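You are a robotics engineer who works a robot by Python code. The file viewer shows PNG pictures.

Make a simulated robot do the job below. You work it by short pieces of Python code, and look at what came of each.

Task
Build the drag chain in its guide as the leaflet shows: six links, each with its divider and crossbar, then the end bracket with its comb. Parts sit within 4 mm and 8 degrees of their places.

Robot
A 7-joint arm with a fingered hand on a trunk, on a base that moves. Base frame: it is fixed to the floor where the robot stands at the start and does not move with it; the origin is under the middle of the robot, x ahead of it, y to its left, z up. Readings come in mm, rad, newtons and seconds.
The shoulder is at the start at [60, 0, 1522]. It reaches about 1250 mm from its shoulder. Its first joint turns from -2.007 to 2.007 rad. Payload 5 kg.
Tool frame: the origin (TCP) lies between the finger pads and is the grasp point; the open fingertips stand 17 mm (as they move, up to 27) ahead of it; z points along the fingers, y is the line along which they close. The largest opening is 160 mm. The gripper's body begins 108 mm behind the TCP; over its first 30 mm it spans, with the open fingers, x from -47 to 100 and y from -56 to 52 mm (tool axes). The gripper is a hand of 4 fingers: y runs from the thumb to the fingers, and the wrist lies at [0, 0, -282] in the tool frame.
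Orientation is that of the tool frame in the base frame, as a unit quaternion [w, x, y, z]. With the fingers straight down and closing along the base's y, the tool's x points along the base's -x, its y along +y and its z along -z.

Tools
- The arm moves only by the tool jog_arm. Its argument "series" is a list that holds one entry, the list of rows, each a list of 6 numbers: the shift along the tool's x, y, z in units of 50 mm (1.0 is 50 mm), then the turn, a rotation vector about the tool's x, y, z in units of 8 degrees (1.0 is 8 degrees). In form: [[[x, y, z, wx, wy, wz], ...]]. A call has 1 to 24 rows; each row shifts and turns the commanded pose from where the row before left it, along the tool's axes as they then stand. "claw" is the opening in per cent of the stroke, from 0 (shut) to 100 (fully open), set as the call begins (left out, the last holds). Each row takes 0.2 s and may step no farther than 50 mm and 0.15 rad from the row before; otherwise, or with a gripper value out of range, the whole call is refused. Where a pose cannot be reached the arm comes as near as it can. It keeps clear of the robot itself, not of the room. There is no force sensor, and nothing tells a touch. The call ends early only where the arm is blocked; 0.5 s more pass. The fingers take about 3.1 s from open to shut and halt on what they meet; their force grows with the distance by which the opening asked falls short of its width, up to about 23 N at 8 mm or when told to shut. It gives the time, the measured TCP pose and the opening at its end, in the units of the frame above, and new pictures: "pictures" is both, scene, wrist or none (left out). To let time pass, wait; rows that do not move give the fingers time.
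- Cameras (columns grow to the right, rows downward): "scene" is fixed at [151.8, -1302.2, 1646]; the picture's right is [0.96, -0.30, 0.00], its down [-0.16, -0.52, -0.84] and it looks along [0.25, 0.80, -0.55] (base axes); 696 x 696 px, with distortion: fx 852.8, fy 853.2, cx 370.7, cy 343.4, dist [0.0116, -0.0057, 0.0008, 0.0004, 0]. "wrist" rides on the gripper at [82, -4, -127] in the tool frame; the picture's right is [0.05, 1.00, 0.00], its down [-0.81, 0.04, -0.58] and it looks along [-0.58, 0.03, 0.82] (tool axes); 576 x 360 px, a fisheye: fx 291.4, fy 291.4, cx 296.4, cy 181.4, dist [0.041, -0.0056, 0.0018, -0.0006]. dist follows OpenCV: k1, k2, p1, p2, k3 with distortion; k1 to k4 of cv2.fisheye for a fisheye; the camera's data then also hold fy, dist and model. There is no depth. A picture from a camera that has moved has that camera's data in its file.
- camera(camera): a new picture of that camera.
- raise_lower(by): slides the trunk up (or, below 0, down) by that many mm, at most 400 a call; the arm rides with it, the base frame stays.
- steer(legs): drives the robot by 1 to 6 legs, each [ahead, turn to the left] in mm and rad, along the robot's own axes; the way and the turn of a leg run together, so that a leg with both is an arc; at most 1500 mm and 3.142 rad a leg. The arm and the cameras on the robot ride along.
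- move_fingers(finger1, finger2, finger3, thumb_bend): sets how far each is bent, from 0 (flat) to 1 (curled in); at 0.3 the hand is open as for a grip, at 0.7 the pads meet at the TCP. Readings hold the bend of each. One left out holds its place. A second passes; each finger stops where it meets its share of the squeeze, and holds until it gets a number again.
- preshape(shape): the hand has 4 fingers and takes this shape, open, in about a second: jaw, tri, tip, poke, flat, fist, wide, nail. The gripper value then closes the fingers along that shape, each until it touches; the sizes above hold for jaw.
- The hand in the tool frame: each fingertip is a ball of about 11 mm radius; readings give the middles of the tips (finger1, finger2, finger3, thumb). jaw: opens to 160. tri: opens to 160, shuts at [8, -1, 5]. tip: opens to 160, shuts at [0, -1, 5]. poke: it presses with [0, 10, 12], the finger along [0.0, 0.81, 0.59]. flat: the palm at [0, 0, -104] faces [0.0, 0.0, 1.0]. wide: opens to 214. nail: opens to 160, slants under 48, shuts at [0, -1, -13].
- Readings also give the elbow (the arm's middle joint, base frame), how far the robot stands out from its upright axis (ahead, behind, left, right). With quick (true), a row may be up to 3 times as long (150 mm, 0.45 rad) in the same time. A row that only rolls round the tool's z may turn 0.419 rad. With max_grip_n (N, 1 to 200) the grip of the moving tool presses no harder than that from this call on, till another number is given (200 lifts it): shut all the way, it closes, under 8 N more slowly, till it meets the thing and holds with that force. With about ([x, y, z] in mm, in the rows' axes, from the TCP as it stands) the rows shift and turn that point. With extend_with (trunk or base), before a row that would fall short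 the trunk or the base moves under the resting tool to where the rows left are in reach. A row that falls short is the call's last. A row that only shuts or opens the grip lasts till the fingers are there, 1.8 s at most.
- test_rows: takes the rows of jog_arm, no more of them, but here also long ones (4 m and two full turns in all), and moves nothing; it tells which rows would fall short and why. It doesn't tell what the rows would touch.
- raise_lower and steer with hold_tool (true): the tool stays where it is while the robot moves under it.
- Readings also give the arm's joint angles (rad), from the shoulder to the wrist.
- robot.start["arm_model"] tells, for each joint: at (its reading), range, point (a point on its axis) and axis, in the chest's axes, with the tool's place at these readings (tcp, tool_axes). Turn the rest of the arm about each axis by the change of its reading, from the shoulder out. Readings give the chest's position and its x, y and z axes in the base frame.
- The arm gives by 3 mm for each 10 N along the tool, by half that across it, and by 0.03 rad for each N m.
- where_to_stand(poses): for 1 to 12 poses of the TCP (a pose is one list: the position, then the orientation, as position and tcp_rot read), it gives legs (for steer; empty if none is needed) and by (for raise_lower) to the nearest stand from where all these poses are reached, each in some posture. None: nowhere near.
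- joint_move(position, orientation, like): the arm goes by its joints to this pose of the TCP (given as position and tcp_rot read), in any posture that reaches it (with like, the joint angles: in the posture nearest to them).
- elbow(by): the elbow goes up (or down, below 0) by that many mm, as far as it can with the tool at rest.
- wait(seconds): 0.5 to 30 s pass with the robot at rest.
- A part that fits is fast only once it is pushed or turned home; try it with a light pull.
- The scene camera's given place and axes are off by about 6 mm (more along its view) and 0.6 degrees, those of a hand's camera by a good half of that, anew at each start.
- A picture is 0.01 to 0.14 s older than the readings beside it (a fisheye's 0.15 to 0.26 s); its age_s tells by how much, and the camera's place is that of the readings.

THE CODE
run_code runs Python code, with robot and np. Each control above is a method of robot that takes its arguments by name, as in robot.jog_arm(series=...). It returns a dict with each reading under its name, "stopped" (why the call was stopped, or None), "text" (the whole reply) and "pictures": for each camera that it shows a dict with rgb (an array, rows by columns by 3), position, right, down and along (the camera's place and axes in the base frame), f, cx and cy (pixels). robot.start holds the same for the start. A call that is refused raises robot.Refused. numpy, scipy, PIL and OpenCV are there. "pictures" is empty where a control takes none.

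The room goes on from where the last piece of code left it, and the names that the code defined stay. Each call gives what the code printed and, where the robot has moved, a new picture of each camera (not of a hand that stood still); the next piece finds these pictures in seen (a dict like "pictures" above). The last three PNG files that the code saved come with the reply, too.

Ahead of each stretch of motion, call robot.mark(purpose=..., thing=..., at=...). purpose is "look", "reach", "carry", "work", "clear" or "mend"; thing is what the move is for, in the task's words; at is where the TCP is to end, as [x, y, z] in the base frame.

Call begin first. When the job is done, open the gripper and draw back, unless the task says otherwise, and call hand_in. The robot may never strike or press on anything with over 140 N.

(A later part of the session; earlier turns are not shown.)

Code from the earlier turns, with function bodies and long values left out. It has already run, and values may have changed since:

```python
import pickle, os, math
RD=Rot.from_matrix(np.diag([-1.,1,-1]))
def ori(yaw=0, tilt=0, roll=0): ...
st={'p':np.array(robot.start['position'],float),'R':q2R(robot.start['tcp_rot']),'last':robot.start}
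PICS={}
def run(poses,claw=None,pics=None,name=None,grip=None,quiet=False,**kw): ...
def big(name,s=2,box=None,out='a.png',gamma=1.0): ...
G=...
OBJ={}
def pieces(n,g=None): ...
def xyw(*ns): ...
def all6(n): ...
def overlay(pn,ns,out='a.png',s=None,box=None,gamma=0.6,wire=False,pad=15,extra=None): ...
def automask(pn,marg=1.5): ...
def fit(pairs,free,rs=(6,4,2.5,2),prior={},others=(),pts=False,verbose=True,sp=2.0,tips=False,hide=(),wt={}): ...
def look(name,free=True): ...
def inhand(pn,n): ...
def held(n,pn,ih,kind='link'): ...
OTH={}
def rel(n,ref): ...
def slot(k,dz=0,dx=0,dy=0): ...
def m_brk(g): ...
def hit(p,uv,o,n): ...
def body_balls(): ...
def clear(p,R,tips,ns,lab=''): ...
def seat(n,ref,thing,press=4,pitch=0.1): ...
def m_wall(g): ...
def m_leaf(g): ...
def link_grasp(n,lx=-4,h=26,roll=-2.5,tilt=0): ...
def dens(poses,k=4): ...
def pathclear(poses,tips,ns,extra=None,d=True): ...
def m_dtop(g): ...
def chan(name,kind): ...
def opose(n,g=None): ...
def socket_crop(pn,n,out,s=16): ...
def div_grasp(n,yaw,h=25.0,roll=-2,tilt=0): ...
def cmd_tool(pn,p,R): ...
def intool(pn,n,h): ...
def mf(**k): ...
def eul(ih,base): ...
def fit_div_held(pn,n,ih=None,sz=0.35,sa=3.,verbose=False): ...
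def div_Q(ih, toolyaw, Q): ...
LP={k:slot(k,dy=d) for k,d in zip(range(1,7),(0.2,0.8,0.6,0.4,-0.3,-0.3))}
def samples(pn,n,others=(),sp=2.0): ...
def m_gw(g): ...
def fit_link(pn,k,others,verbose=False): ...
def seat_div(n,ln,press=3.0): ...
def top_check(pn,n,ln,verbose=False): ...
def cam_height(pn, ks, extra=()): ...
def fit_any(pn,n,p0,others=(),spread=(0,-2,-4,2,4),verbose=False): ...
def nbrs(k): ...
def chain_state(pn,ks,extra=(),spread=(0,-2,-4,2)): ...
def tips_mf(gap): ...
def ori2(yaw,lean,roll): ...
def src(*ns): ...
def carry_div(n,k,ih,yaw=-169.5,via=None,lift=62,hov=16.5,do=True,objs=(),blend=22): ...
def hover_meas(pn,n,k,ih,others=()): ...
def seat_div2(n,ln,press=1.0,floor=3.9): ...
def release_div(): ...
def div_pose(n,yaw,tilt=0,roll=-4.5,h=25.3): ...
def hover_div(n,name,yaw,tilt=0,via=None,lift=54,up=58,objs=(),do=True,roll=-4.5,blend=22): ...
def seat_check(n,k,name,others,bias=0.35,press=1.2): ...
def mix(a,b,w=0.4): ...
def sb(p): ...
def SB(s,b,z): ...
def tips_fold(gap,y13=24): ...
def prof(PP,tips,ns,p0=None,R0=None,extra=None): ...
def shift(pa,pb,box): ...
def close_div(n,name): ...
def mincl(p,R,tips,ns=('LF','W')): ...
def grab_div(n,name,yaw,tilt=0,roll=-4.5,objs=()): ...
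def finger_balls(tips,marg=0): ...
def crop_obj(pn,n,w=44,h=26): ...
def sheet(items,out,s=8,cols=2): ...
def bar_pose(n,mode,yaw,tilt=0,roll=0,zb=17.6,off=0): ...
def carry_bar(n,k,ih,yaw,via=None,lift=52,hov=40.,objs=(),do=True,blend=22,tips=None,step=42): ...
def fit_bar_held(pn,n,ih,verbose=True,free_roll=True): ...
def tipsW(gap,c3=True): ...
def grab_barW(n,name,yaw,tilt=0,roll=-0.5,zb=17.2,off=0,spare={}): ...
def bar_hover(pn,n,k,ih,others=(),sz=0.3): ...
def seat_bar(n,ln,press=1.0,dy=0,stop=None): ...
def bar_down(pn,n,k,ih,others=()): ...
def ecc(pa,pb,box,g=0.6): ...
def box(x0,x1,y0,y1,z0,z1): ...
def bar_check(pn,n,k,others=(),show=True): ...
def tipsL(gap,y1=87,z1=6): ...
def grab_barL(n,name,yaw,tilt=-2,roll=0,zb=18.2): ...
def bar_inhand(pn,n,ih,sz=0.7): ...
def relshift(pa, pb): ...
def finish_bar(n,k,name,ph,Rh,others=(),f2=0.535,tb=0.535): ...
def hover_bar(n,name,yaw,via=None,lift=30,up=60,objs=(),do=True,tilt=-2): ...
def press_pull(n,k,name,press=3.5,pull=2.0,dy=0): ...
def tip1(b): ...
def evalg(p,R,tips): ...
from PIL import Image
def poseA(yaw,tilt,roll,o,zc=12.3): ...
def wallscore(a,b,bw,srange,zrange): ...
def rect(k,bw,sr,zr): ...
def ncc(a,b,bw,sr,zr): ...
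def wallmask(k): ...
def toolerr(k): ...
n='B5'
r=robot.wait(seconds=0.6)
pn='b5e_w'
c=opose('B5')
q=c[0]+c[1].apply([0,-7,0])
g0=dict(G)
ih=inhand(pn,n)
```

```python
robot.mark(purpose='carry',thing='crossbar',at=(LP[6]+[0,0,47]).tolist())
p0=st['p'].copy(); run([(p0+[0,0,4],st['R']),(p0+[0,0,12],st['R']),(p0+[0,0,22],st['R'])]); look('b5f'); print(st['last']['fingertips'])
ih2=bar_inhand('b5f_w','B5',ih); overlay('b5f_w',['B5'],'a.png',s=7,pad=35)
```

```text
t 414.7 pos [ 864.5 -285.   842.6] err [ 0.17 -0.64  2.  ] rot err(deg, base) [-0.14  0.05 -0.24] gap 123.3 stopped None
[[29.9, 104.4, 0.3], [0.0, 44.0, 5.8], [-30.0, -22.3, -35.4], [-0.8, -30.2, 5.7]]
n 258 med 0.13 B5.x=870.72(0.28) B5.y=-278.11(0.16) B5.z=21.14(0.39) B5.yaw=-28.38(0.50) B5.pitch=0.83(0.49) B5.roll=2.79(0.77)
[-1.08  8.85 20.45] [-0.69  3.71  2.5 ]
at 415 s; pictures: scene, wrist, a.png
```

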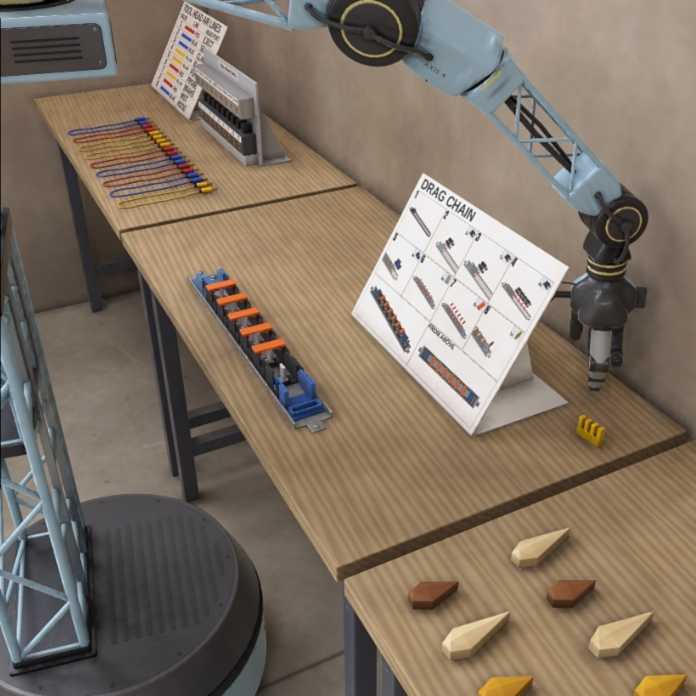

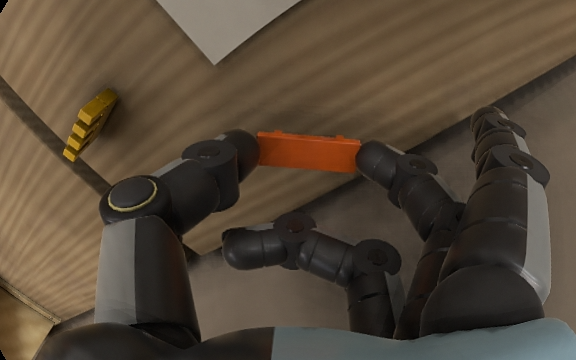

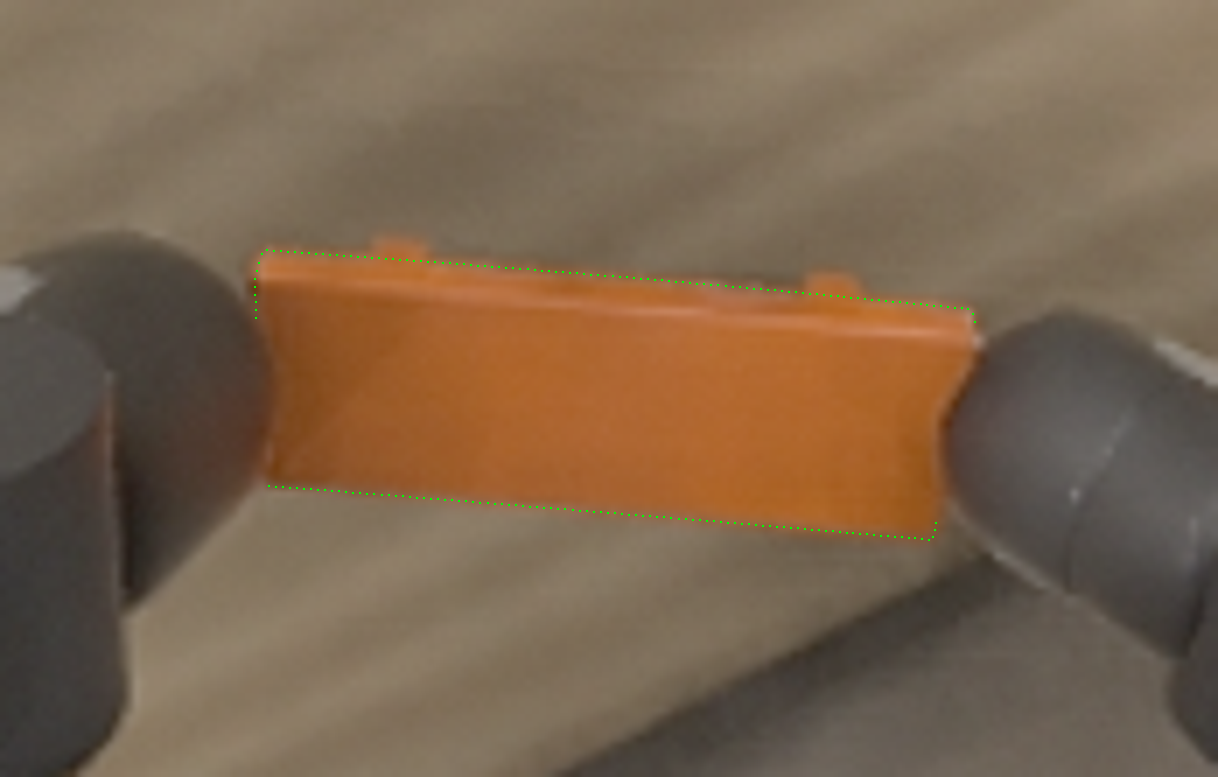

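```python
sheet([(k,bx) for k in('b5e_w','b5f_w') for bx in((250,125,295,172),(325,128,370,176))],'c.png',s=12,cols=2)
held('B5','b5f_w',ih,'bar'); fit([('b5f_w','B5')],all6('B5'),rs=(3,2),sp=0.8,prior={'B5.z':0.3,'B5.pitch':1,'B5.roll':0.3}); ih3=inhand('b5f_w','B5'); print(ih3[0],(RD.inv()*ih3[1]).as_euler('ZYX',degrees=True))
via=[(SB(-20,246,866),st['R']),(SB(-90,238,878),ori(-28,2)),(SB(-150,170,886),ori(-30,0)),(SB(-138,-15,892),ori(-40,0)),(np.array([455,-290,895.]),ori(-72,0))]
PP=carry_bar('B5',6,ih3,-79.5,via=via,lift=0,objs=['LF','W','C','E1','L6','L5'],do=False,blend=40)
prof(PP[-6:],st['last']['fingertips'],['E1','L6','L5'])
```

```text
n 260 med 0.13 B5.x=870.35(0.17) B5.y=-278.40(0.13) B5.z=21.38(0.25) B5.yaw=-29.97(0.21) B5.pitch=1.04(0.40) B5.roll=0.34(0.29)
[-0.89  8.42 20.2 ] [-2.28  3.92 -0.03]
LF 14 (at [ 599. -443.  893.], ball [ 30. 104.   0.]); W 6 (at [ 865. -289.  844.], ball [ -30.   45. -105.]); C 31 (at [ 798. -455.  886.], ball [-2. 28. 14.]); E1 16 (at [ 360. -117.  861.], ball [-2. 28. 14.]); L6 1 (at [ 360. -117.  861.], ball [-2. 28. 14.]); L5 15 (at [ 360. -117.  861.], ball [-2. 28. 14.])
23 rows; P [ 359.55 -117.22  861.31] yaw [-77.18  -3.92  -0.13]
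[ 149. -178.] 890 [-74.  -1.  -0.] E1 57 | L6 84 | L5 137
[ 187. -191.] 887 [-75.  -2.  -0.] E1 33 | L6 51 | L5 101
[ 225. -203.] 884 [-76.  -3.  -0.] E1 28[-1, -30, 6] | L6 31 | L5 66
[ 263. -216.] 882 [-77.  -4.  -0.] E1 32 | L6 26[-1, -30, 6] | L5 37
[ 268. -218.] 866 [-77.  -4.  -0.] E1 24[-1, -30, 6] | L6 12[-1, -30, 6] | L5 21[0, 44, 6]
[ 268. -218.] 861 [-77.  -4.  -0.] E1 21[-1, -30, 6] | L6 8[-1, -30, 6] | L5 17[0, 44, 6]
at 415 s; pictures: c.png
```

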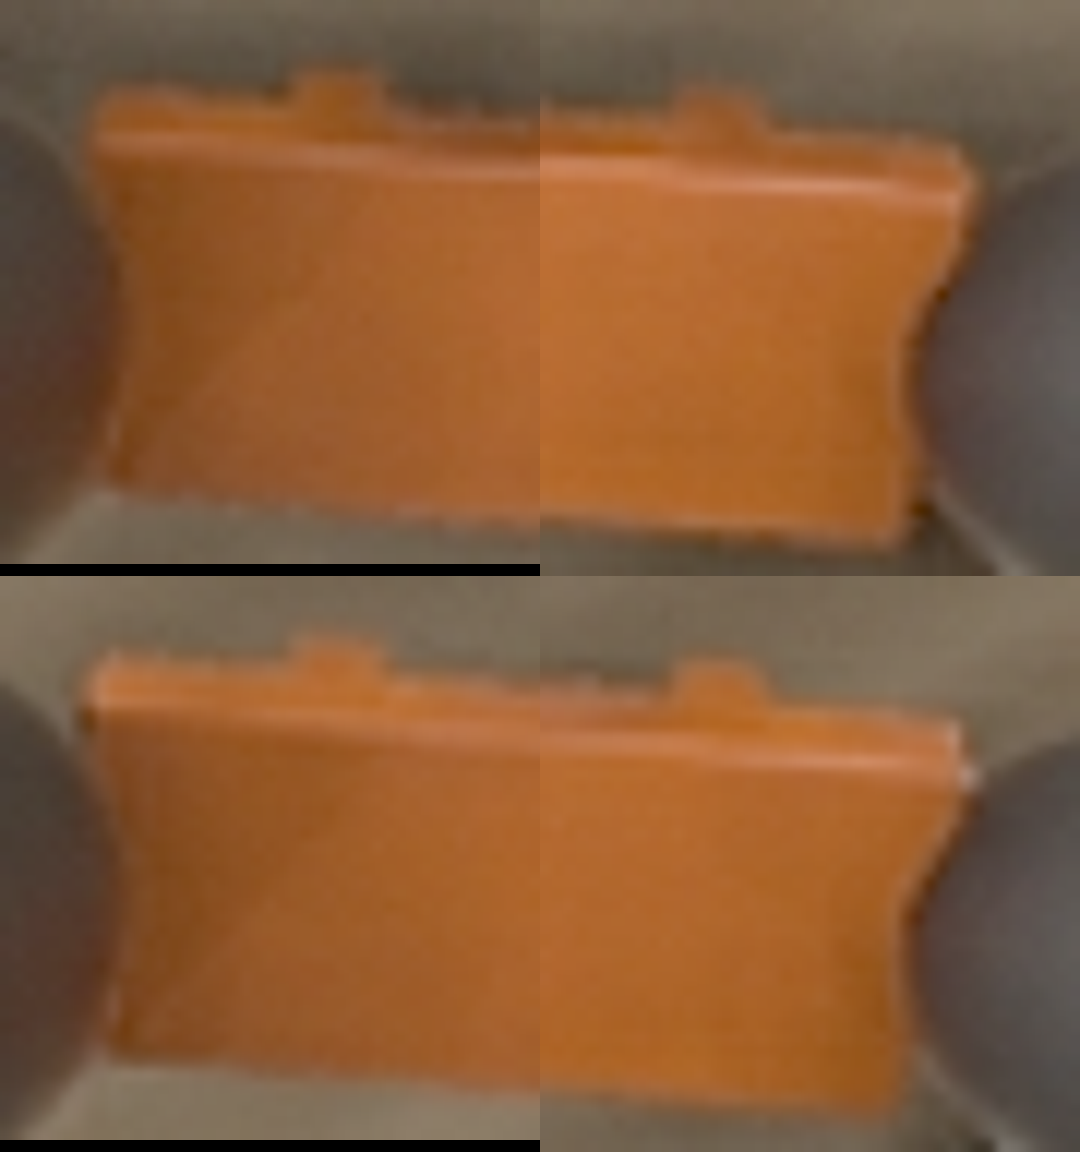

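```python
via=[(SB(-20,246,866),st['R']),(SB(-90,238,878),ori(-28,2)),(SB(-150,170,886),ori(-30,0)),(SB(-146,-22,892),ori(-42,0)),(np.array([455,-290,895.]),ori(-72,0))]
PP=carry_bar('B5',6,ih3,-79.5,via=via,lift=0,objs=['LF','C','E1'],do=True,blend=40)
look('c6'); ih4=bar_hover('c6_w','B5',6,ih3,others=('B4','D3'))
```

```text
LF 18 (at [ 869. -358.  873.], ball [  84.   -4. -131.]); C 31 (at [ 796. -457.  886.], ball [-2. 28. 14.]); E1 16 (at [ 360. -117.  861.], ball [-2. 28. 14.])
23 rows; P [ 359.55 -117.22  861.31] yaw [-77.18  -3.92  -0.13]
t 420.2 pos [ 359.6 -117.1  860.7] err [ 0.05  0.12 -0.61] rot err(deg, base) [-0.41  0.19  0.18] gap 123.0 stopped None
n 253 med 0.09 B5.x=368.66(0.14) B5.y=-117.71(0.21) B5.z=41.78(0.27) B5.yaw=-77.94(0.47) B5.pitch=-0.52(0.45) B5.roll=2.19(0.72)
inhand [-0.91  8.89 20.29] [-0.82  3.64  2.44]
n 165 med 0.24 L6.x=368.33(0.07) L6.y=-116.34(0.06) L6.yaw=-79.55(0.14)
link vs LP [-0.1   0.24  0.  ] rel [ 1.4   0.08 39.5 ] [ 1.53 -0.52  2.19]
at 421 s; pictures: scene, wrist, a.png
```

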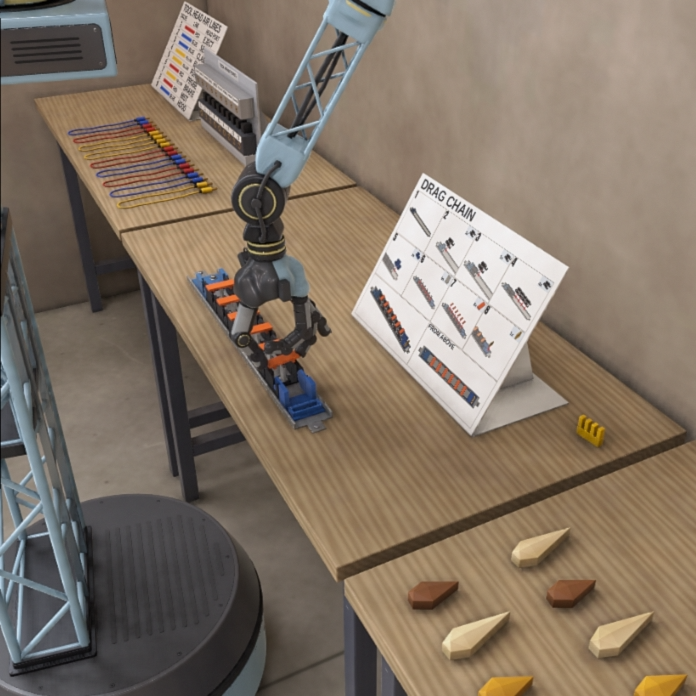

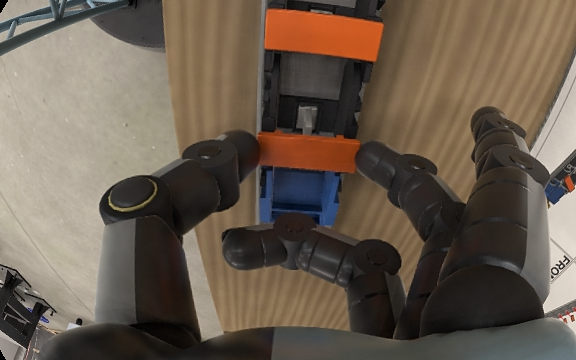

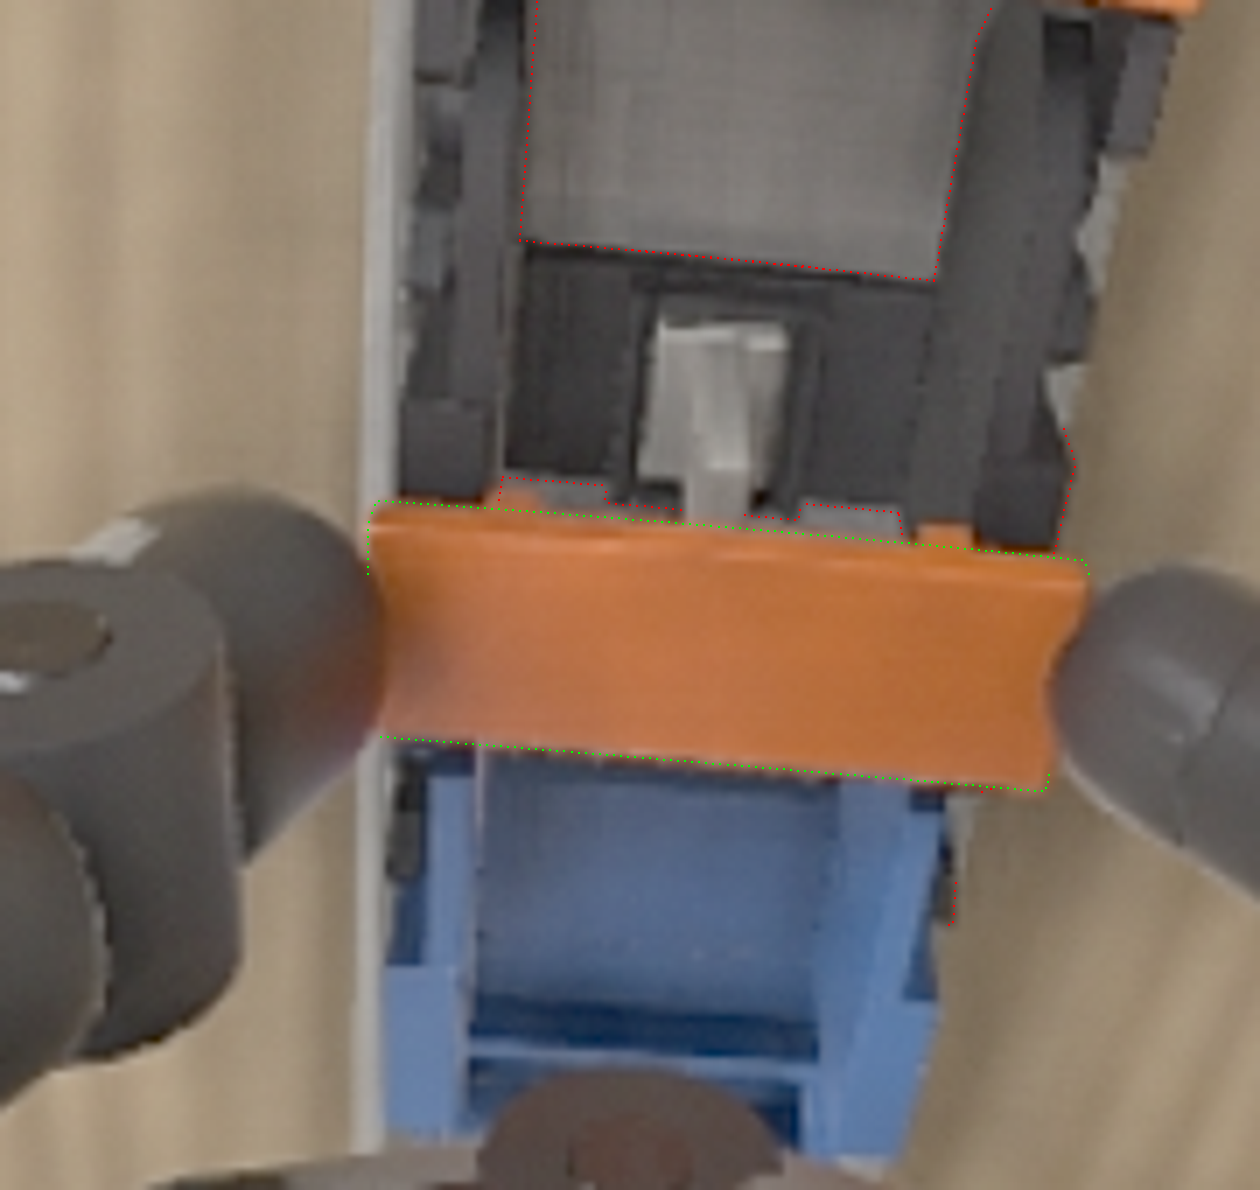

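```python
gs=dict(G)
for pn in['b5c_w','b5d_w','b5e_w','b5f_w','c6_w']:
    i0=(ih[0]+[0,{'b5c_w':10.4,'b5d_w':9.6}.get(pn,0),0],ih[1]); held('B5',pn,i0,'bar')
    fit([(pn,'B5')],all6('B5'),rs=(4,3,2,2),sp=0.8,prior={'B5.z':0.5,'B5.pitch':5,'B5.roll':5},verbose=False); i2=inhand(pn,'B5'); print(pn,i2[0],(RD.inv()*i2[1]).as_euler('ZYX',degrees=True),'world pitch/roll',round(G['B5.pitch'],1),round(G['B5.roll'],1))
for pn in['b5e_w','b5f_w','c6_w']:
    held('B5',pn,ih,'bar')
    fit([(pn,'B5')],all6('B5'),rs=(4,3,2,2),sp=0.8,prior={'B5.z':0.3,'B5.pitch':1,'B5.roll':0.05},verbose=False); i2=inhand(pn,'B5'); print(pn,'fixed roll',i2[0],(RD.inv()*i2[1]).as_euler('ZYX',degrees=True))
G.update(gs)
```

```text
b5c_w [ 0.26 18.9  19.69] [-0.27  3.84  0.73] world pitch/roll 0.9 0.7
b5d_w [-0.79 18.13 20.11] [-0.14  3.77  0.72] world pitch/roll 0.8 0.9
b5e_w [-1.22  8.94 20.07] [-0.07  3.45  2.69] world pitch/roll 0.5 2.9
b5f_w [-1.06  8.95 20.44] [-0.19  3.83  3.29] world pitch/roll 0.9 3.5
c6_w [-1.12  9.   20.59] [-0.2   3.28  3.46] world pitch/roll -0.9 3.2
b5e_w fixed roll [-1.16  8.48 19.99] [-1.89  3.48 -0.25]
b5f_w fixed roll [-0.88  8.37 20.19] [-2.44  3.93 -0.28]
c6_w fixed roll [-0.84  8.42 20.2 ] [-2.52  3.63 -0.3 ]
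at 421 s; pictures: none, as the robot has not moved
```

```python
print(rel('B5','L6'))
ph,Rh=press_pull('B5',6,'c6',press=3.5,pull=2.0)
```

```text
(array([ 1.4 ,  0.08, 39.5 ]), array([ 1.53, -0.52,  2.19]))
t 422.3 pos [ 357.4 -116.4  851.8] err [-2.59 -0.75  4.14] rot err(deg, base) [-0.39  0.02  0.03] gap 122.9 stopped None
[359.5, -115.8, 854.4] [[29.9, 104.4, 0.3], [-0.4, 47.2, 7.5], [-30.0, -22.3, -35.4], [0.6, -25.6, 3.4]]
at 424 s; pictures: scene, wrist, c.png
```

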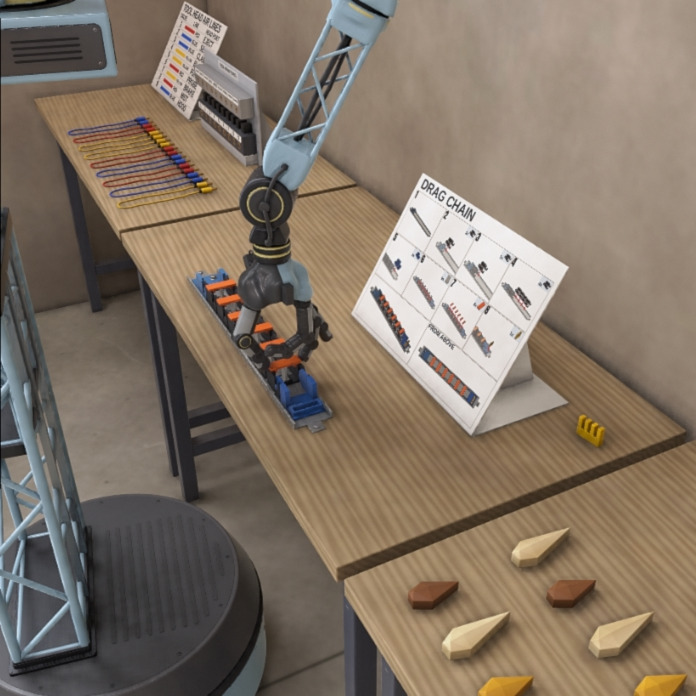

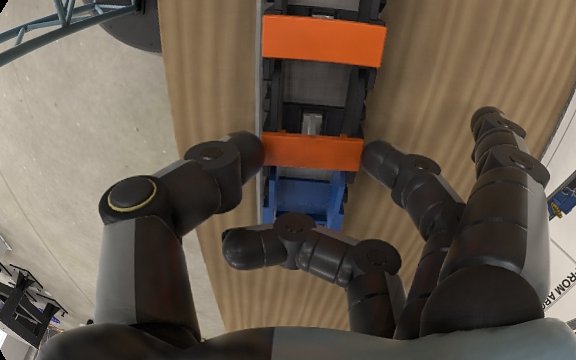

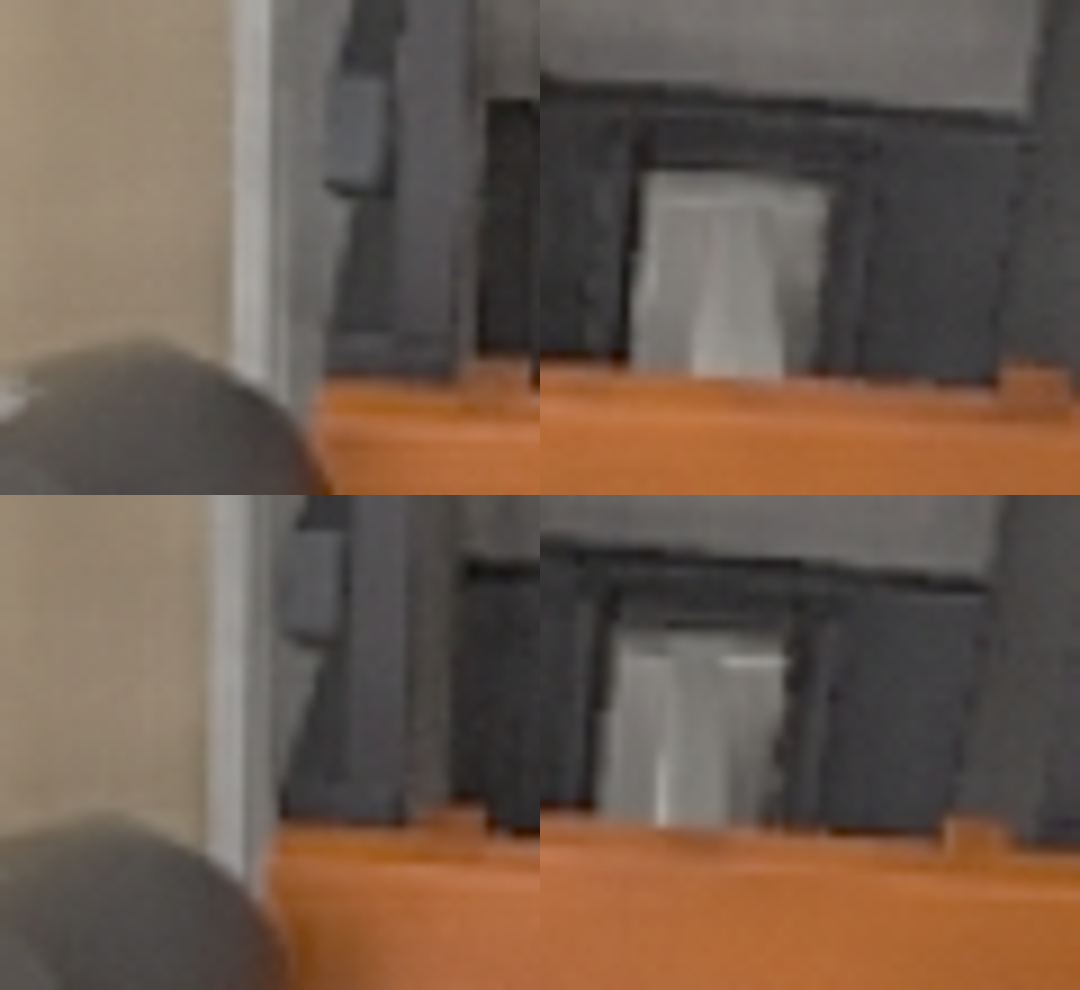

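```python
for pn in('c6b_w','c6c_w'):
    print(pn,PICS[pn]['tips'],PICS[pn]['tool'][0])
    bar_check(pn,'B5',6,('B4','D3'),show=False)
sheet([(k,(240,60,400,200)) for k in('c6b_w','c6c_w','c5b_w','c5c_w')],'a.png',s=4.5,cols=2)
```

```text
c6b_w [[29.9, 104.4, 0.3], [-0.1, 50.8, 7.5], [-30.0, -22.3, -35.4], [0.7, -25.5, 1.5]] [ 358.53 -116.25  850.17]
B5 if seated: along 0.81 lateral 1.51 yaw 2.23 link vs LP [0.34 2.83]
c6c_w [[29.9, 104.4, 0.3], [-0.4, 47.2, 7.5], [-30.0, -22.3, -35.4], [0.6, -25.6, 3.4]] [ 359.82 -115.79  854.43]
B5 if seated: along 0.81 lateral -0.35 yaw 0.94 link vs LP [-0.37  2.5 ]
at 424 s; pictures: a.png
```

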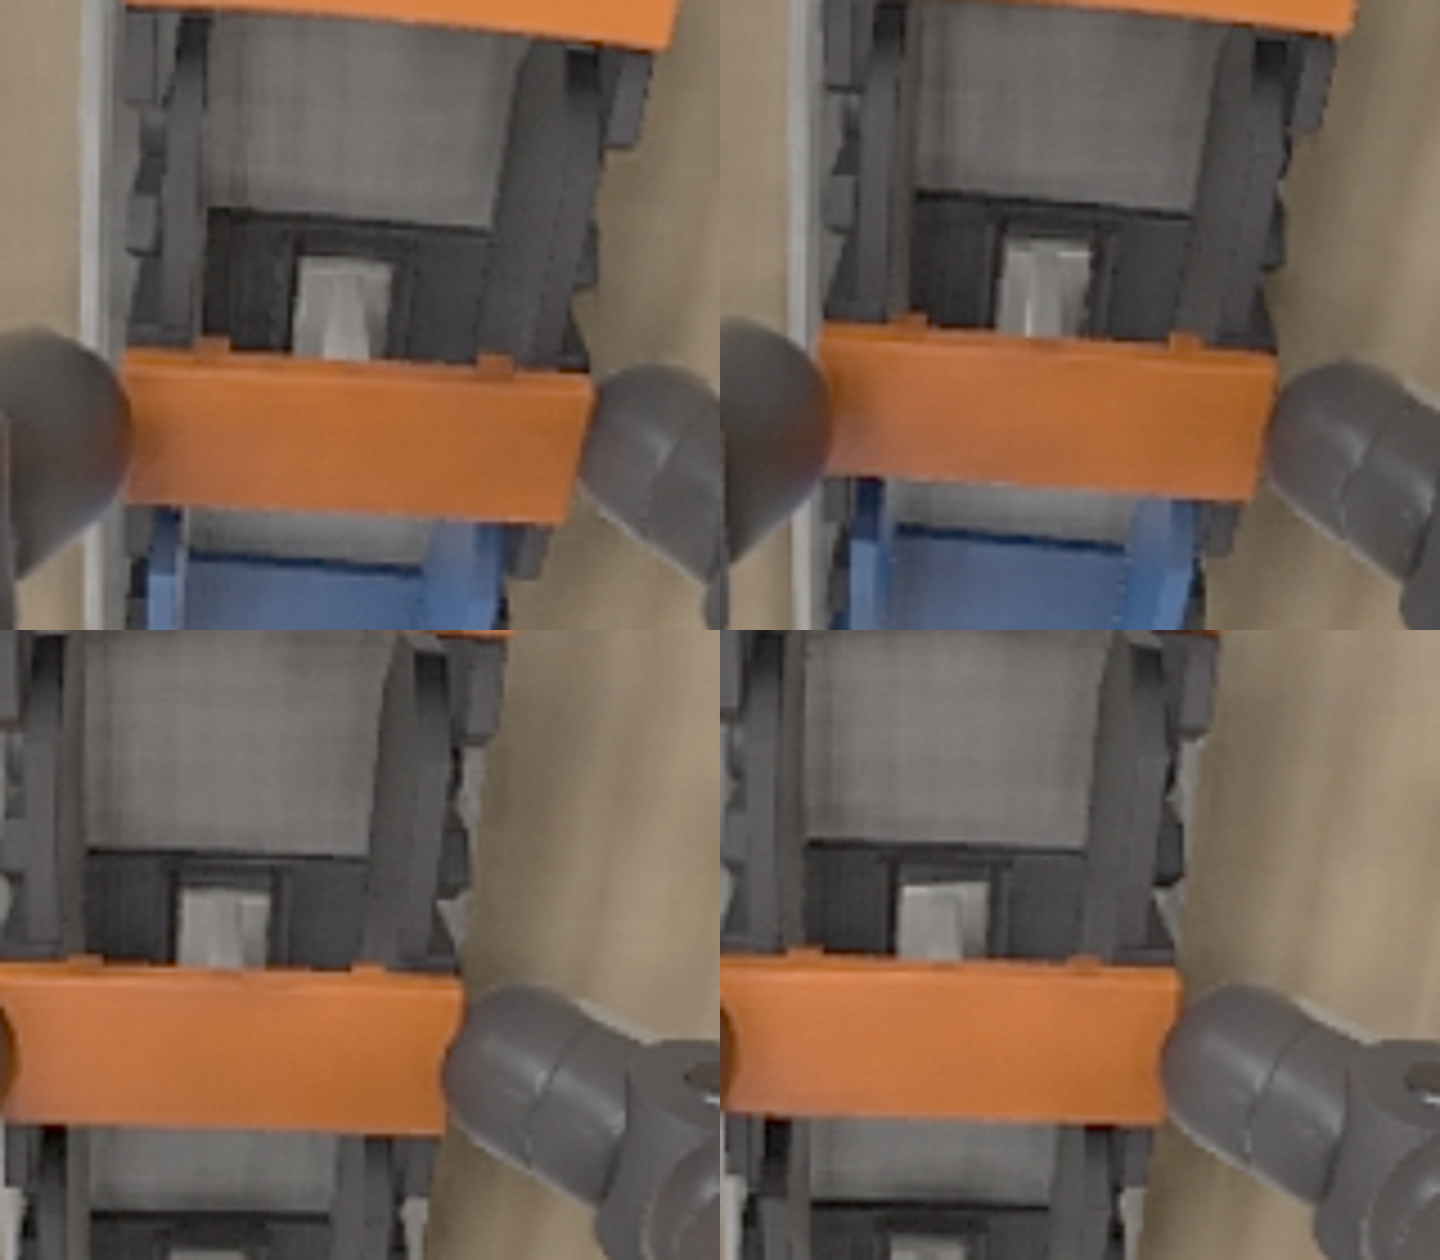

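```python
for pn,n,k,o in[('c5b_w','B4',5,('B3','D2')),('c5c_w','B4',5,('B3','D2')),('c5d_w','B4',5,('B3','D2')),('c4b_w','B3',4,('B2','D1')),('c4c_w','B3',4,('B2','D1')),('c4d_w','B3',4,('B2','D1')),('c3c_w','B2',3,('B6','D4'))]:
    print(pn,end=' '); bar_check(pn,n,k,o,show=False)
ims=[big(pn,11,bx,'t.png',0.42) for pn,bx in[('c6b_w',(255,108,305,145)),('c6b_w',(330,112,380,149)),('c6c_w',(252,104,302,141)),('c6c_w',(327,108,377,145)),('c5c_w',(230,104,280,141)),('c5c_w',(303,106,353,143))]]
os.remove('t.png'); im=Image.new('RGB',(1100,407*3))
for j,i in enumerate(ims): im.paste(i,(550*(j%2),407*(j//2)))
im.save('a.png')
```

```text
c5b_w B4 if seated: along 0.29 lateral -0.26 yaw -0.34 link vs LP [0.21 0.52]
c5c_w B4 if seated: along 0.93 lateral -0.03 yaw -0.21 link vs LP [-0.29  0.93]
c5d_w B4 if seated: along 0.49 lateral 0.03 yaw -0.27 link vs LP [ 0.29 -0.39]
c4b_w B3 if seated: along 0.34 lateral 0.18 yaw -0.72 link vs LP [0.02 0.09]
c4c_w B3 if seated: along 0.98 lateral -0.04 yaw -0.34 link vs LP [0.78 1.39]
c4d_w B3 if seated: along 0.26 lateral -0.07 yaw -0.76 link vs LP [-0.08  0.31]
c3c_w B2 if seated: along 3.79 lateral -0.19 yaw 1.43 link vs LP [-0.37  1.88]
at 424 s; pictures: a.png
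```

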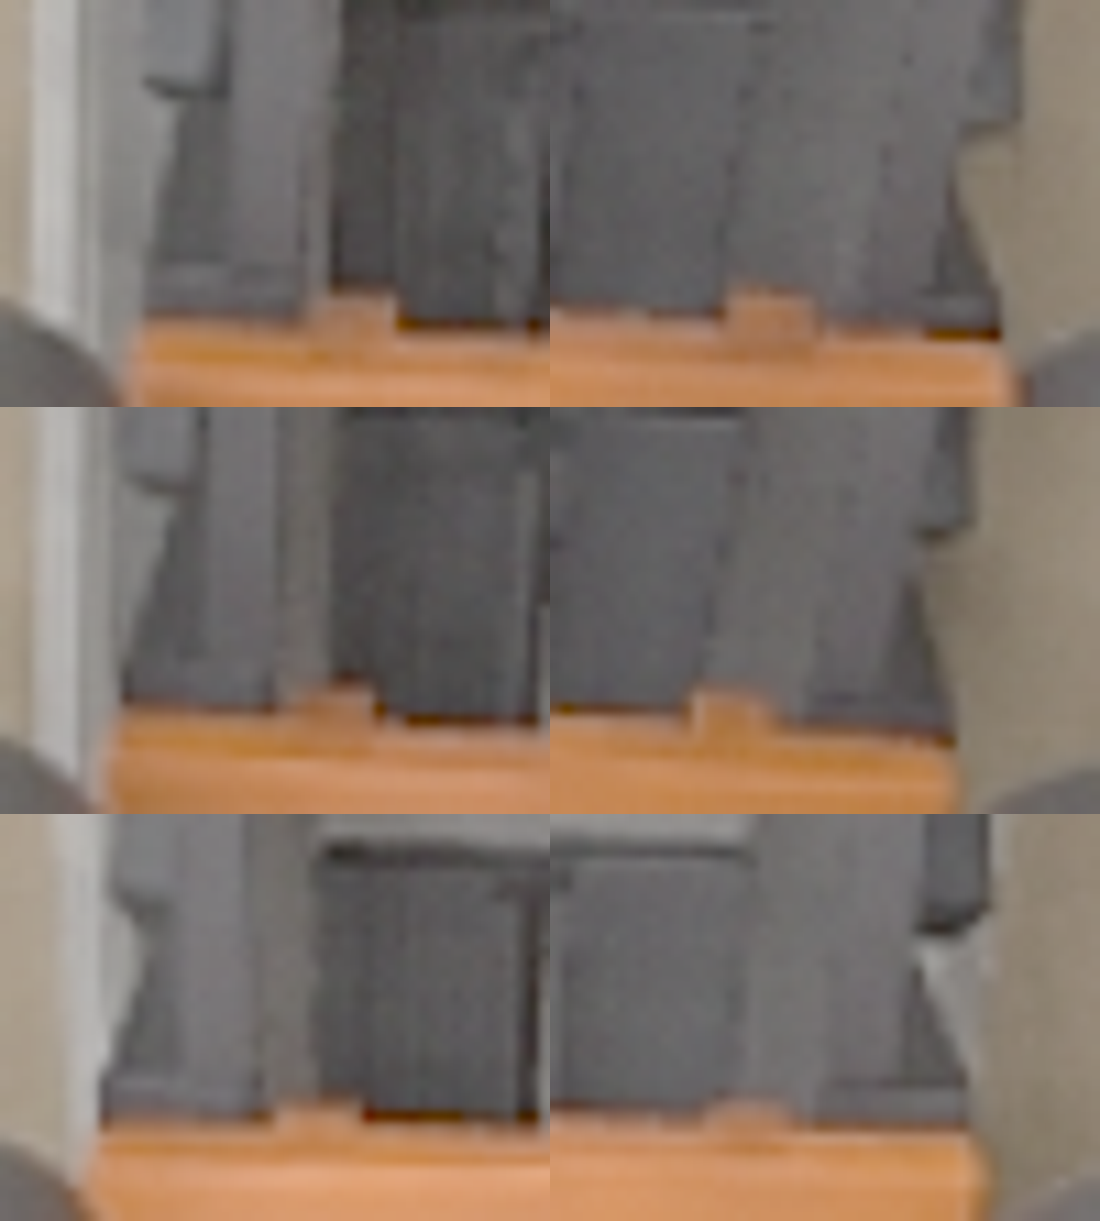

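```python
run([(ph+[0,0,4.2],Rh)],quiet=True); look('c6e',free=False); print(st['last']['position'],st['last']['fingertips'])
bar_check('c6e_w','B5',6,('B4','D3'),show=False)
ims=[big(pn,11,bx,'t.png',0.42) for pn,bx in[('c6c_w',(252,100,302,141)),('c6c_w',(300,100,377,141)),('c6e_w',(252,100,302,141)),('c6e_w',(300,100,377,141))]]
os.remove('t.png'); im=Image.new('RGB',(550+847,451*2))
for j,i in enumerate(ims): im.paste(i,(550*(j%2),451*(j//2)))
im.save('a.png')
```

```text
[360.3, -116.6, 857.9] [[29.9, 104.4, 0.3], [-0.4, 45.7, 5.5], [-30.0, -22.3, -35.4], [-0.1, -24.4, 4.2]]
B5 if seated: along 0.98 lateral 2.88 yaw -1.37 link vs LP [ 1.05 -1.67]
at 425 s; pictures: scene, wrist, a.png
```

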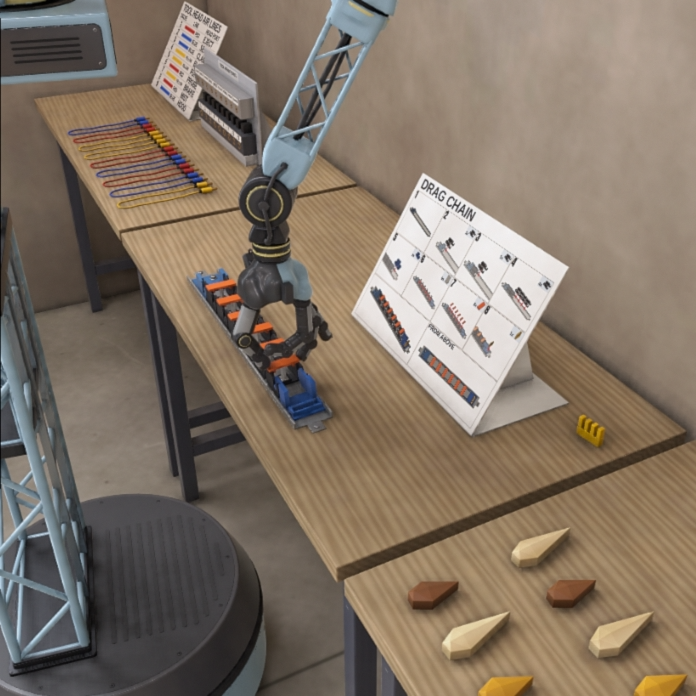

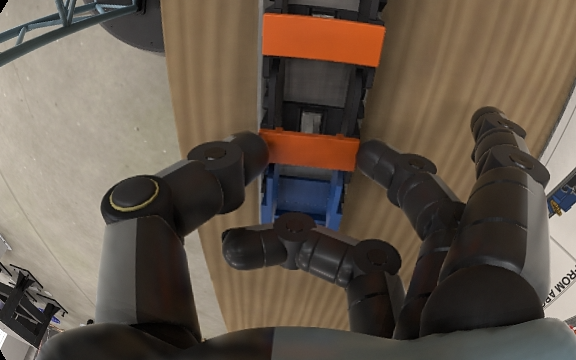

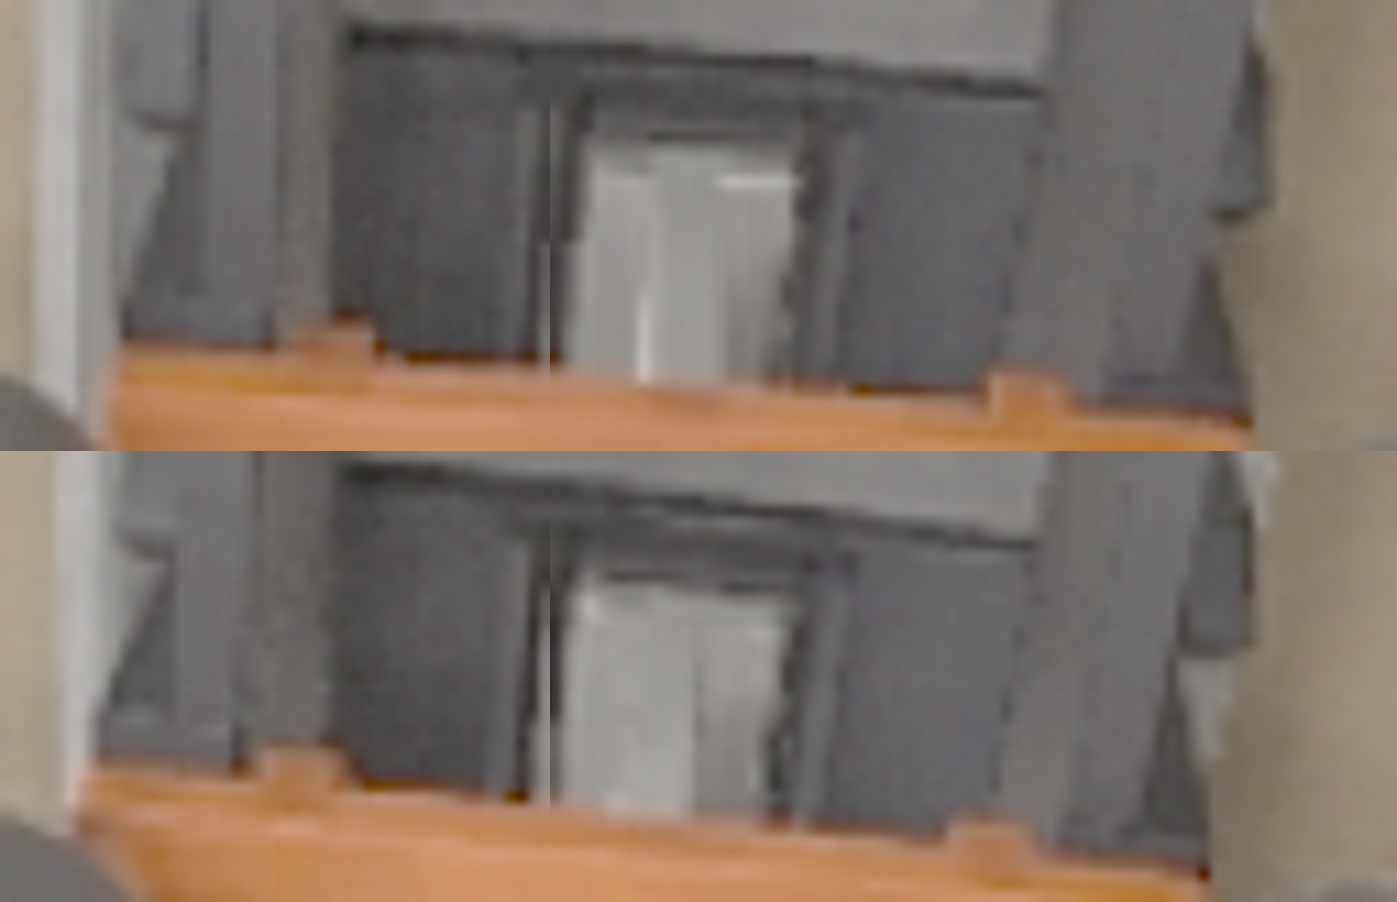

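```python
run([(ph+[0,0,2.0],Rh),(ph+[0,0,0.3],Rh),(ph+[0,0,-0.7],Rh)],quiet=True)
robot.mark(purpose='clear',thing='crossbar',at=(ph+[0,0,30]).tolist()); mf(finger1=0.3,finger2=0.48,thumb_bend=0.57); look('c6d',free=False)
print(st['last']['fingertips']); bar_check('c6d_w','B5',6,('B4','D3'),show=False); overlay('c6d_w',['B5'],'b.png',s=5,box=(215,10,395,230))
```

```text
bend [0.3, 0.48, 0.92, 0.56] tips [[30.8, 90.2, 6.0], [-0.6, 53.5, 6.3], [-30.0, -22.3, -35.4], [-0.8, -42.0, 3.9]] t 427.6
[[30.8, 90.2, 6.0], [-0.6, 53.5, 6.3], [-30.0, -22.3, -35.4], [-0.6, -40.7, 3.7]]
B5 if seated: along 0.41 lateral -0.09 yaw 1.38 link vs LP [-0.16  1.17]
at 428 s; pictures: scene, wrist, b.png
```

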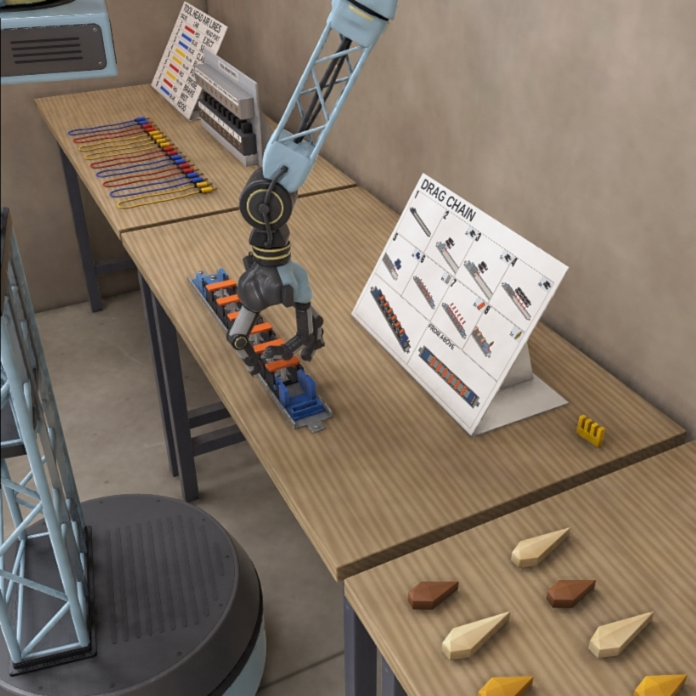

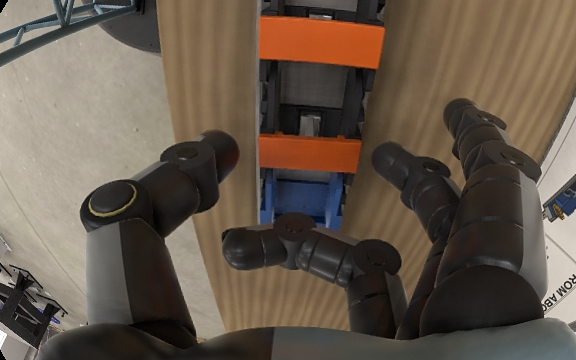

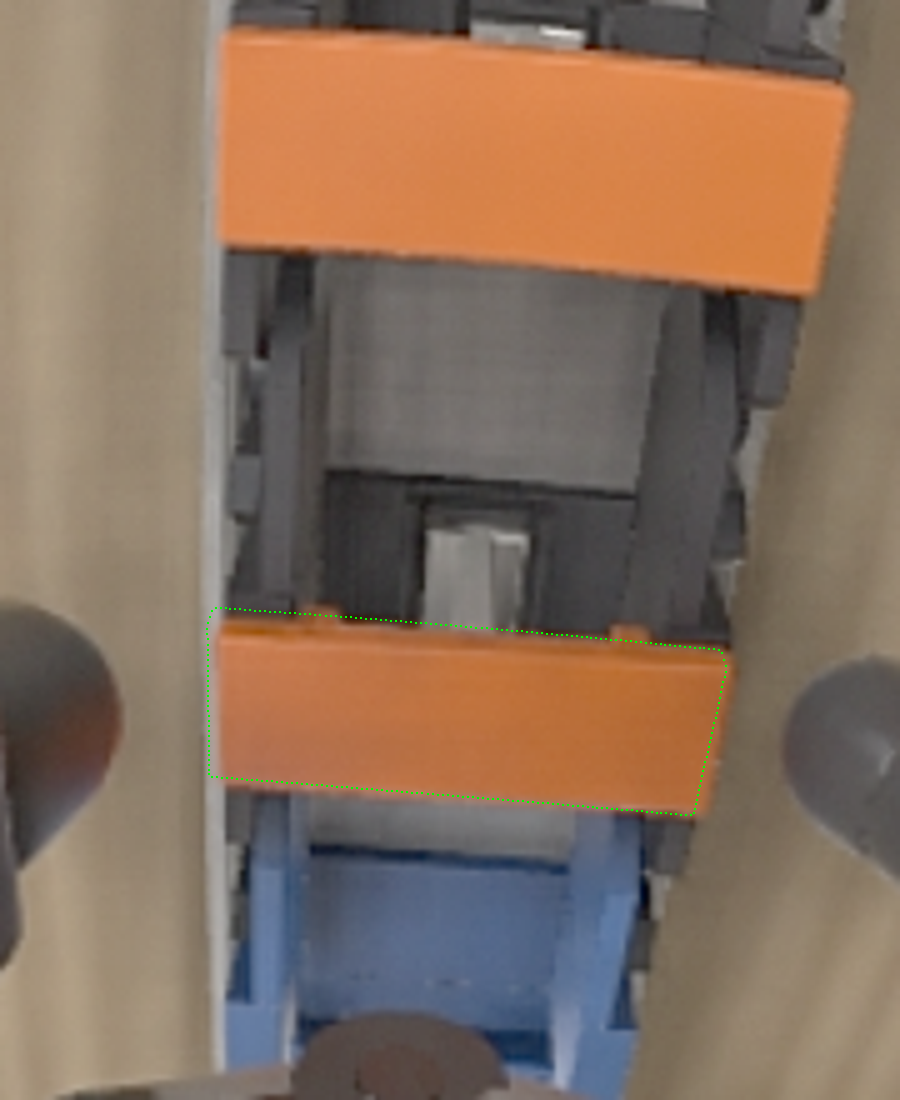

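```python
print(OBJ['E1'],OBJ['C']); 
for n in('E1','C'):
    p0,Q0=opose(n)
    for v in pieces(n):
        l=Q0.inv().apply(np.array(v)-p0); print(n,l.min(0).round(1),l.max(0).round(1))
print(LP[7]-slot(7), opose('E1')[0]-slot(7))
its=[]
for k in['p7_w','g7_w','r7_w','k7_w','b2_w','b2c_w','t4_w','t6_w','e1_w','e3_w','e3b_w']:
    if k in PICS:
        c=PICS[k]; print(k,c['tcp'],(c['cmd'][1]*RD.inv()).as_euler('ZYX',degrees=True).round())
sheet([(k,(0,0,576,360)) for k in['p7_w','g7_w','r7_w','b2_w','b2c_w','t4_w','t6_w','e3_w']],'a.png',s=1.2,cols=2)
```

```text
brk comb
E1 [-46.6  20.    0. ] [-11.   23.7  35.1]
E1 [-35.9  22.7  12.4] [-26.1  27.9  22.2]
E1 [-12.  20.   0.] [12.  28.1 35. ]
E1 [-46.6 -23.7   0. ] [-11.  -20.   35.1]
E1 [-35.9 -27.9  12.4] [-26.1 -22.7  22.2]
E1 [-12.  -28.1   0. ] [ 12. -20.  35.]
E1 [-12. -21.   0.] [12.  21.   3.9]
E1 [ 11.  -27.8   0. ] [45.3 27.8  4.4]
E1 [ 22.  -26.3   0. ] [40.4 26.3 11.6]
C [ -3.3 -22.    0. ] [ 3.3 22.  15.6]
C [ -3.3 -22.    0. ] [  3.3 -16.4  34.2]
C [-3.3 -9.2  0. ] [ 3.3 -3.6 34.2]
C [-3.3  3.6  0. ] [ 3.3  9.2 34.2]
C [-3.3 16.4  0. ] [ 3.3 22.  34.2]
[-0.26  2.49  0.  ] [-0.08  1.51  0.  ]
p7_w [ 867.9 -363.9  879. ] [ 7. -4.  0.]
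g7_w [ 869.1 -364.9  833.9] [ 7. -4.  0.]
r7_w [ 379.5 -176.8  834.9] [-79.  -5.  -0.]
k7_w [ 376.7 -176.2  874.6] [-79.  -5.   0.]
b2_w [ 494.2 -240.3  847.7] [-89.   2.   0.]
b2c_w [ 496.1 -238.8  820.3] [-89.   2.   0.]
t4_w [344.8   1.6 857.3] [11. -0.  5.]
t6_w [346.5   3.2 839.9] [11. -0.  5.]
e1_w [ 369.2 -119.   848.9] [10. -1.  4.]
e3_w [346.3   5.1 850.1] [-169.   -3.    8.]
e3b_w [346.8   6.2 838.1] [-169.   -3.    9.]
at 428 s; pictures: a.png
```

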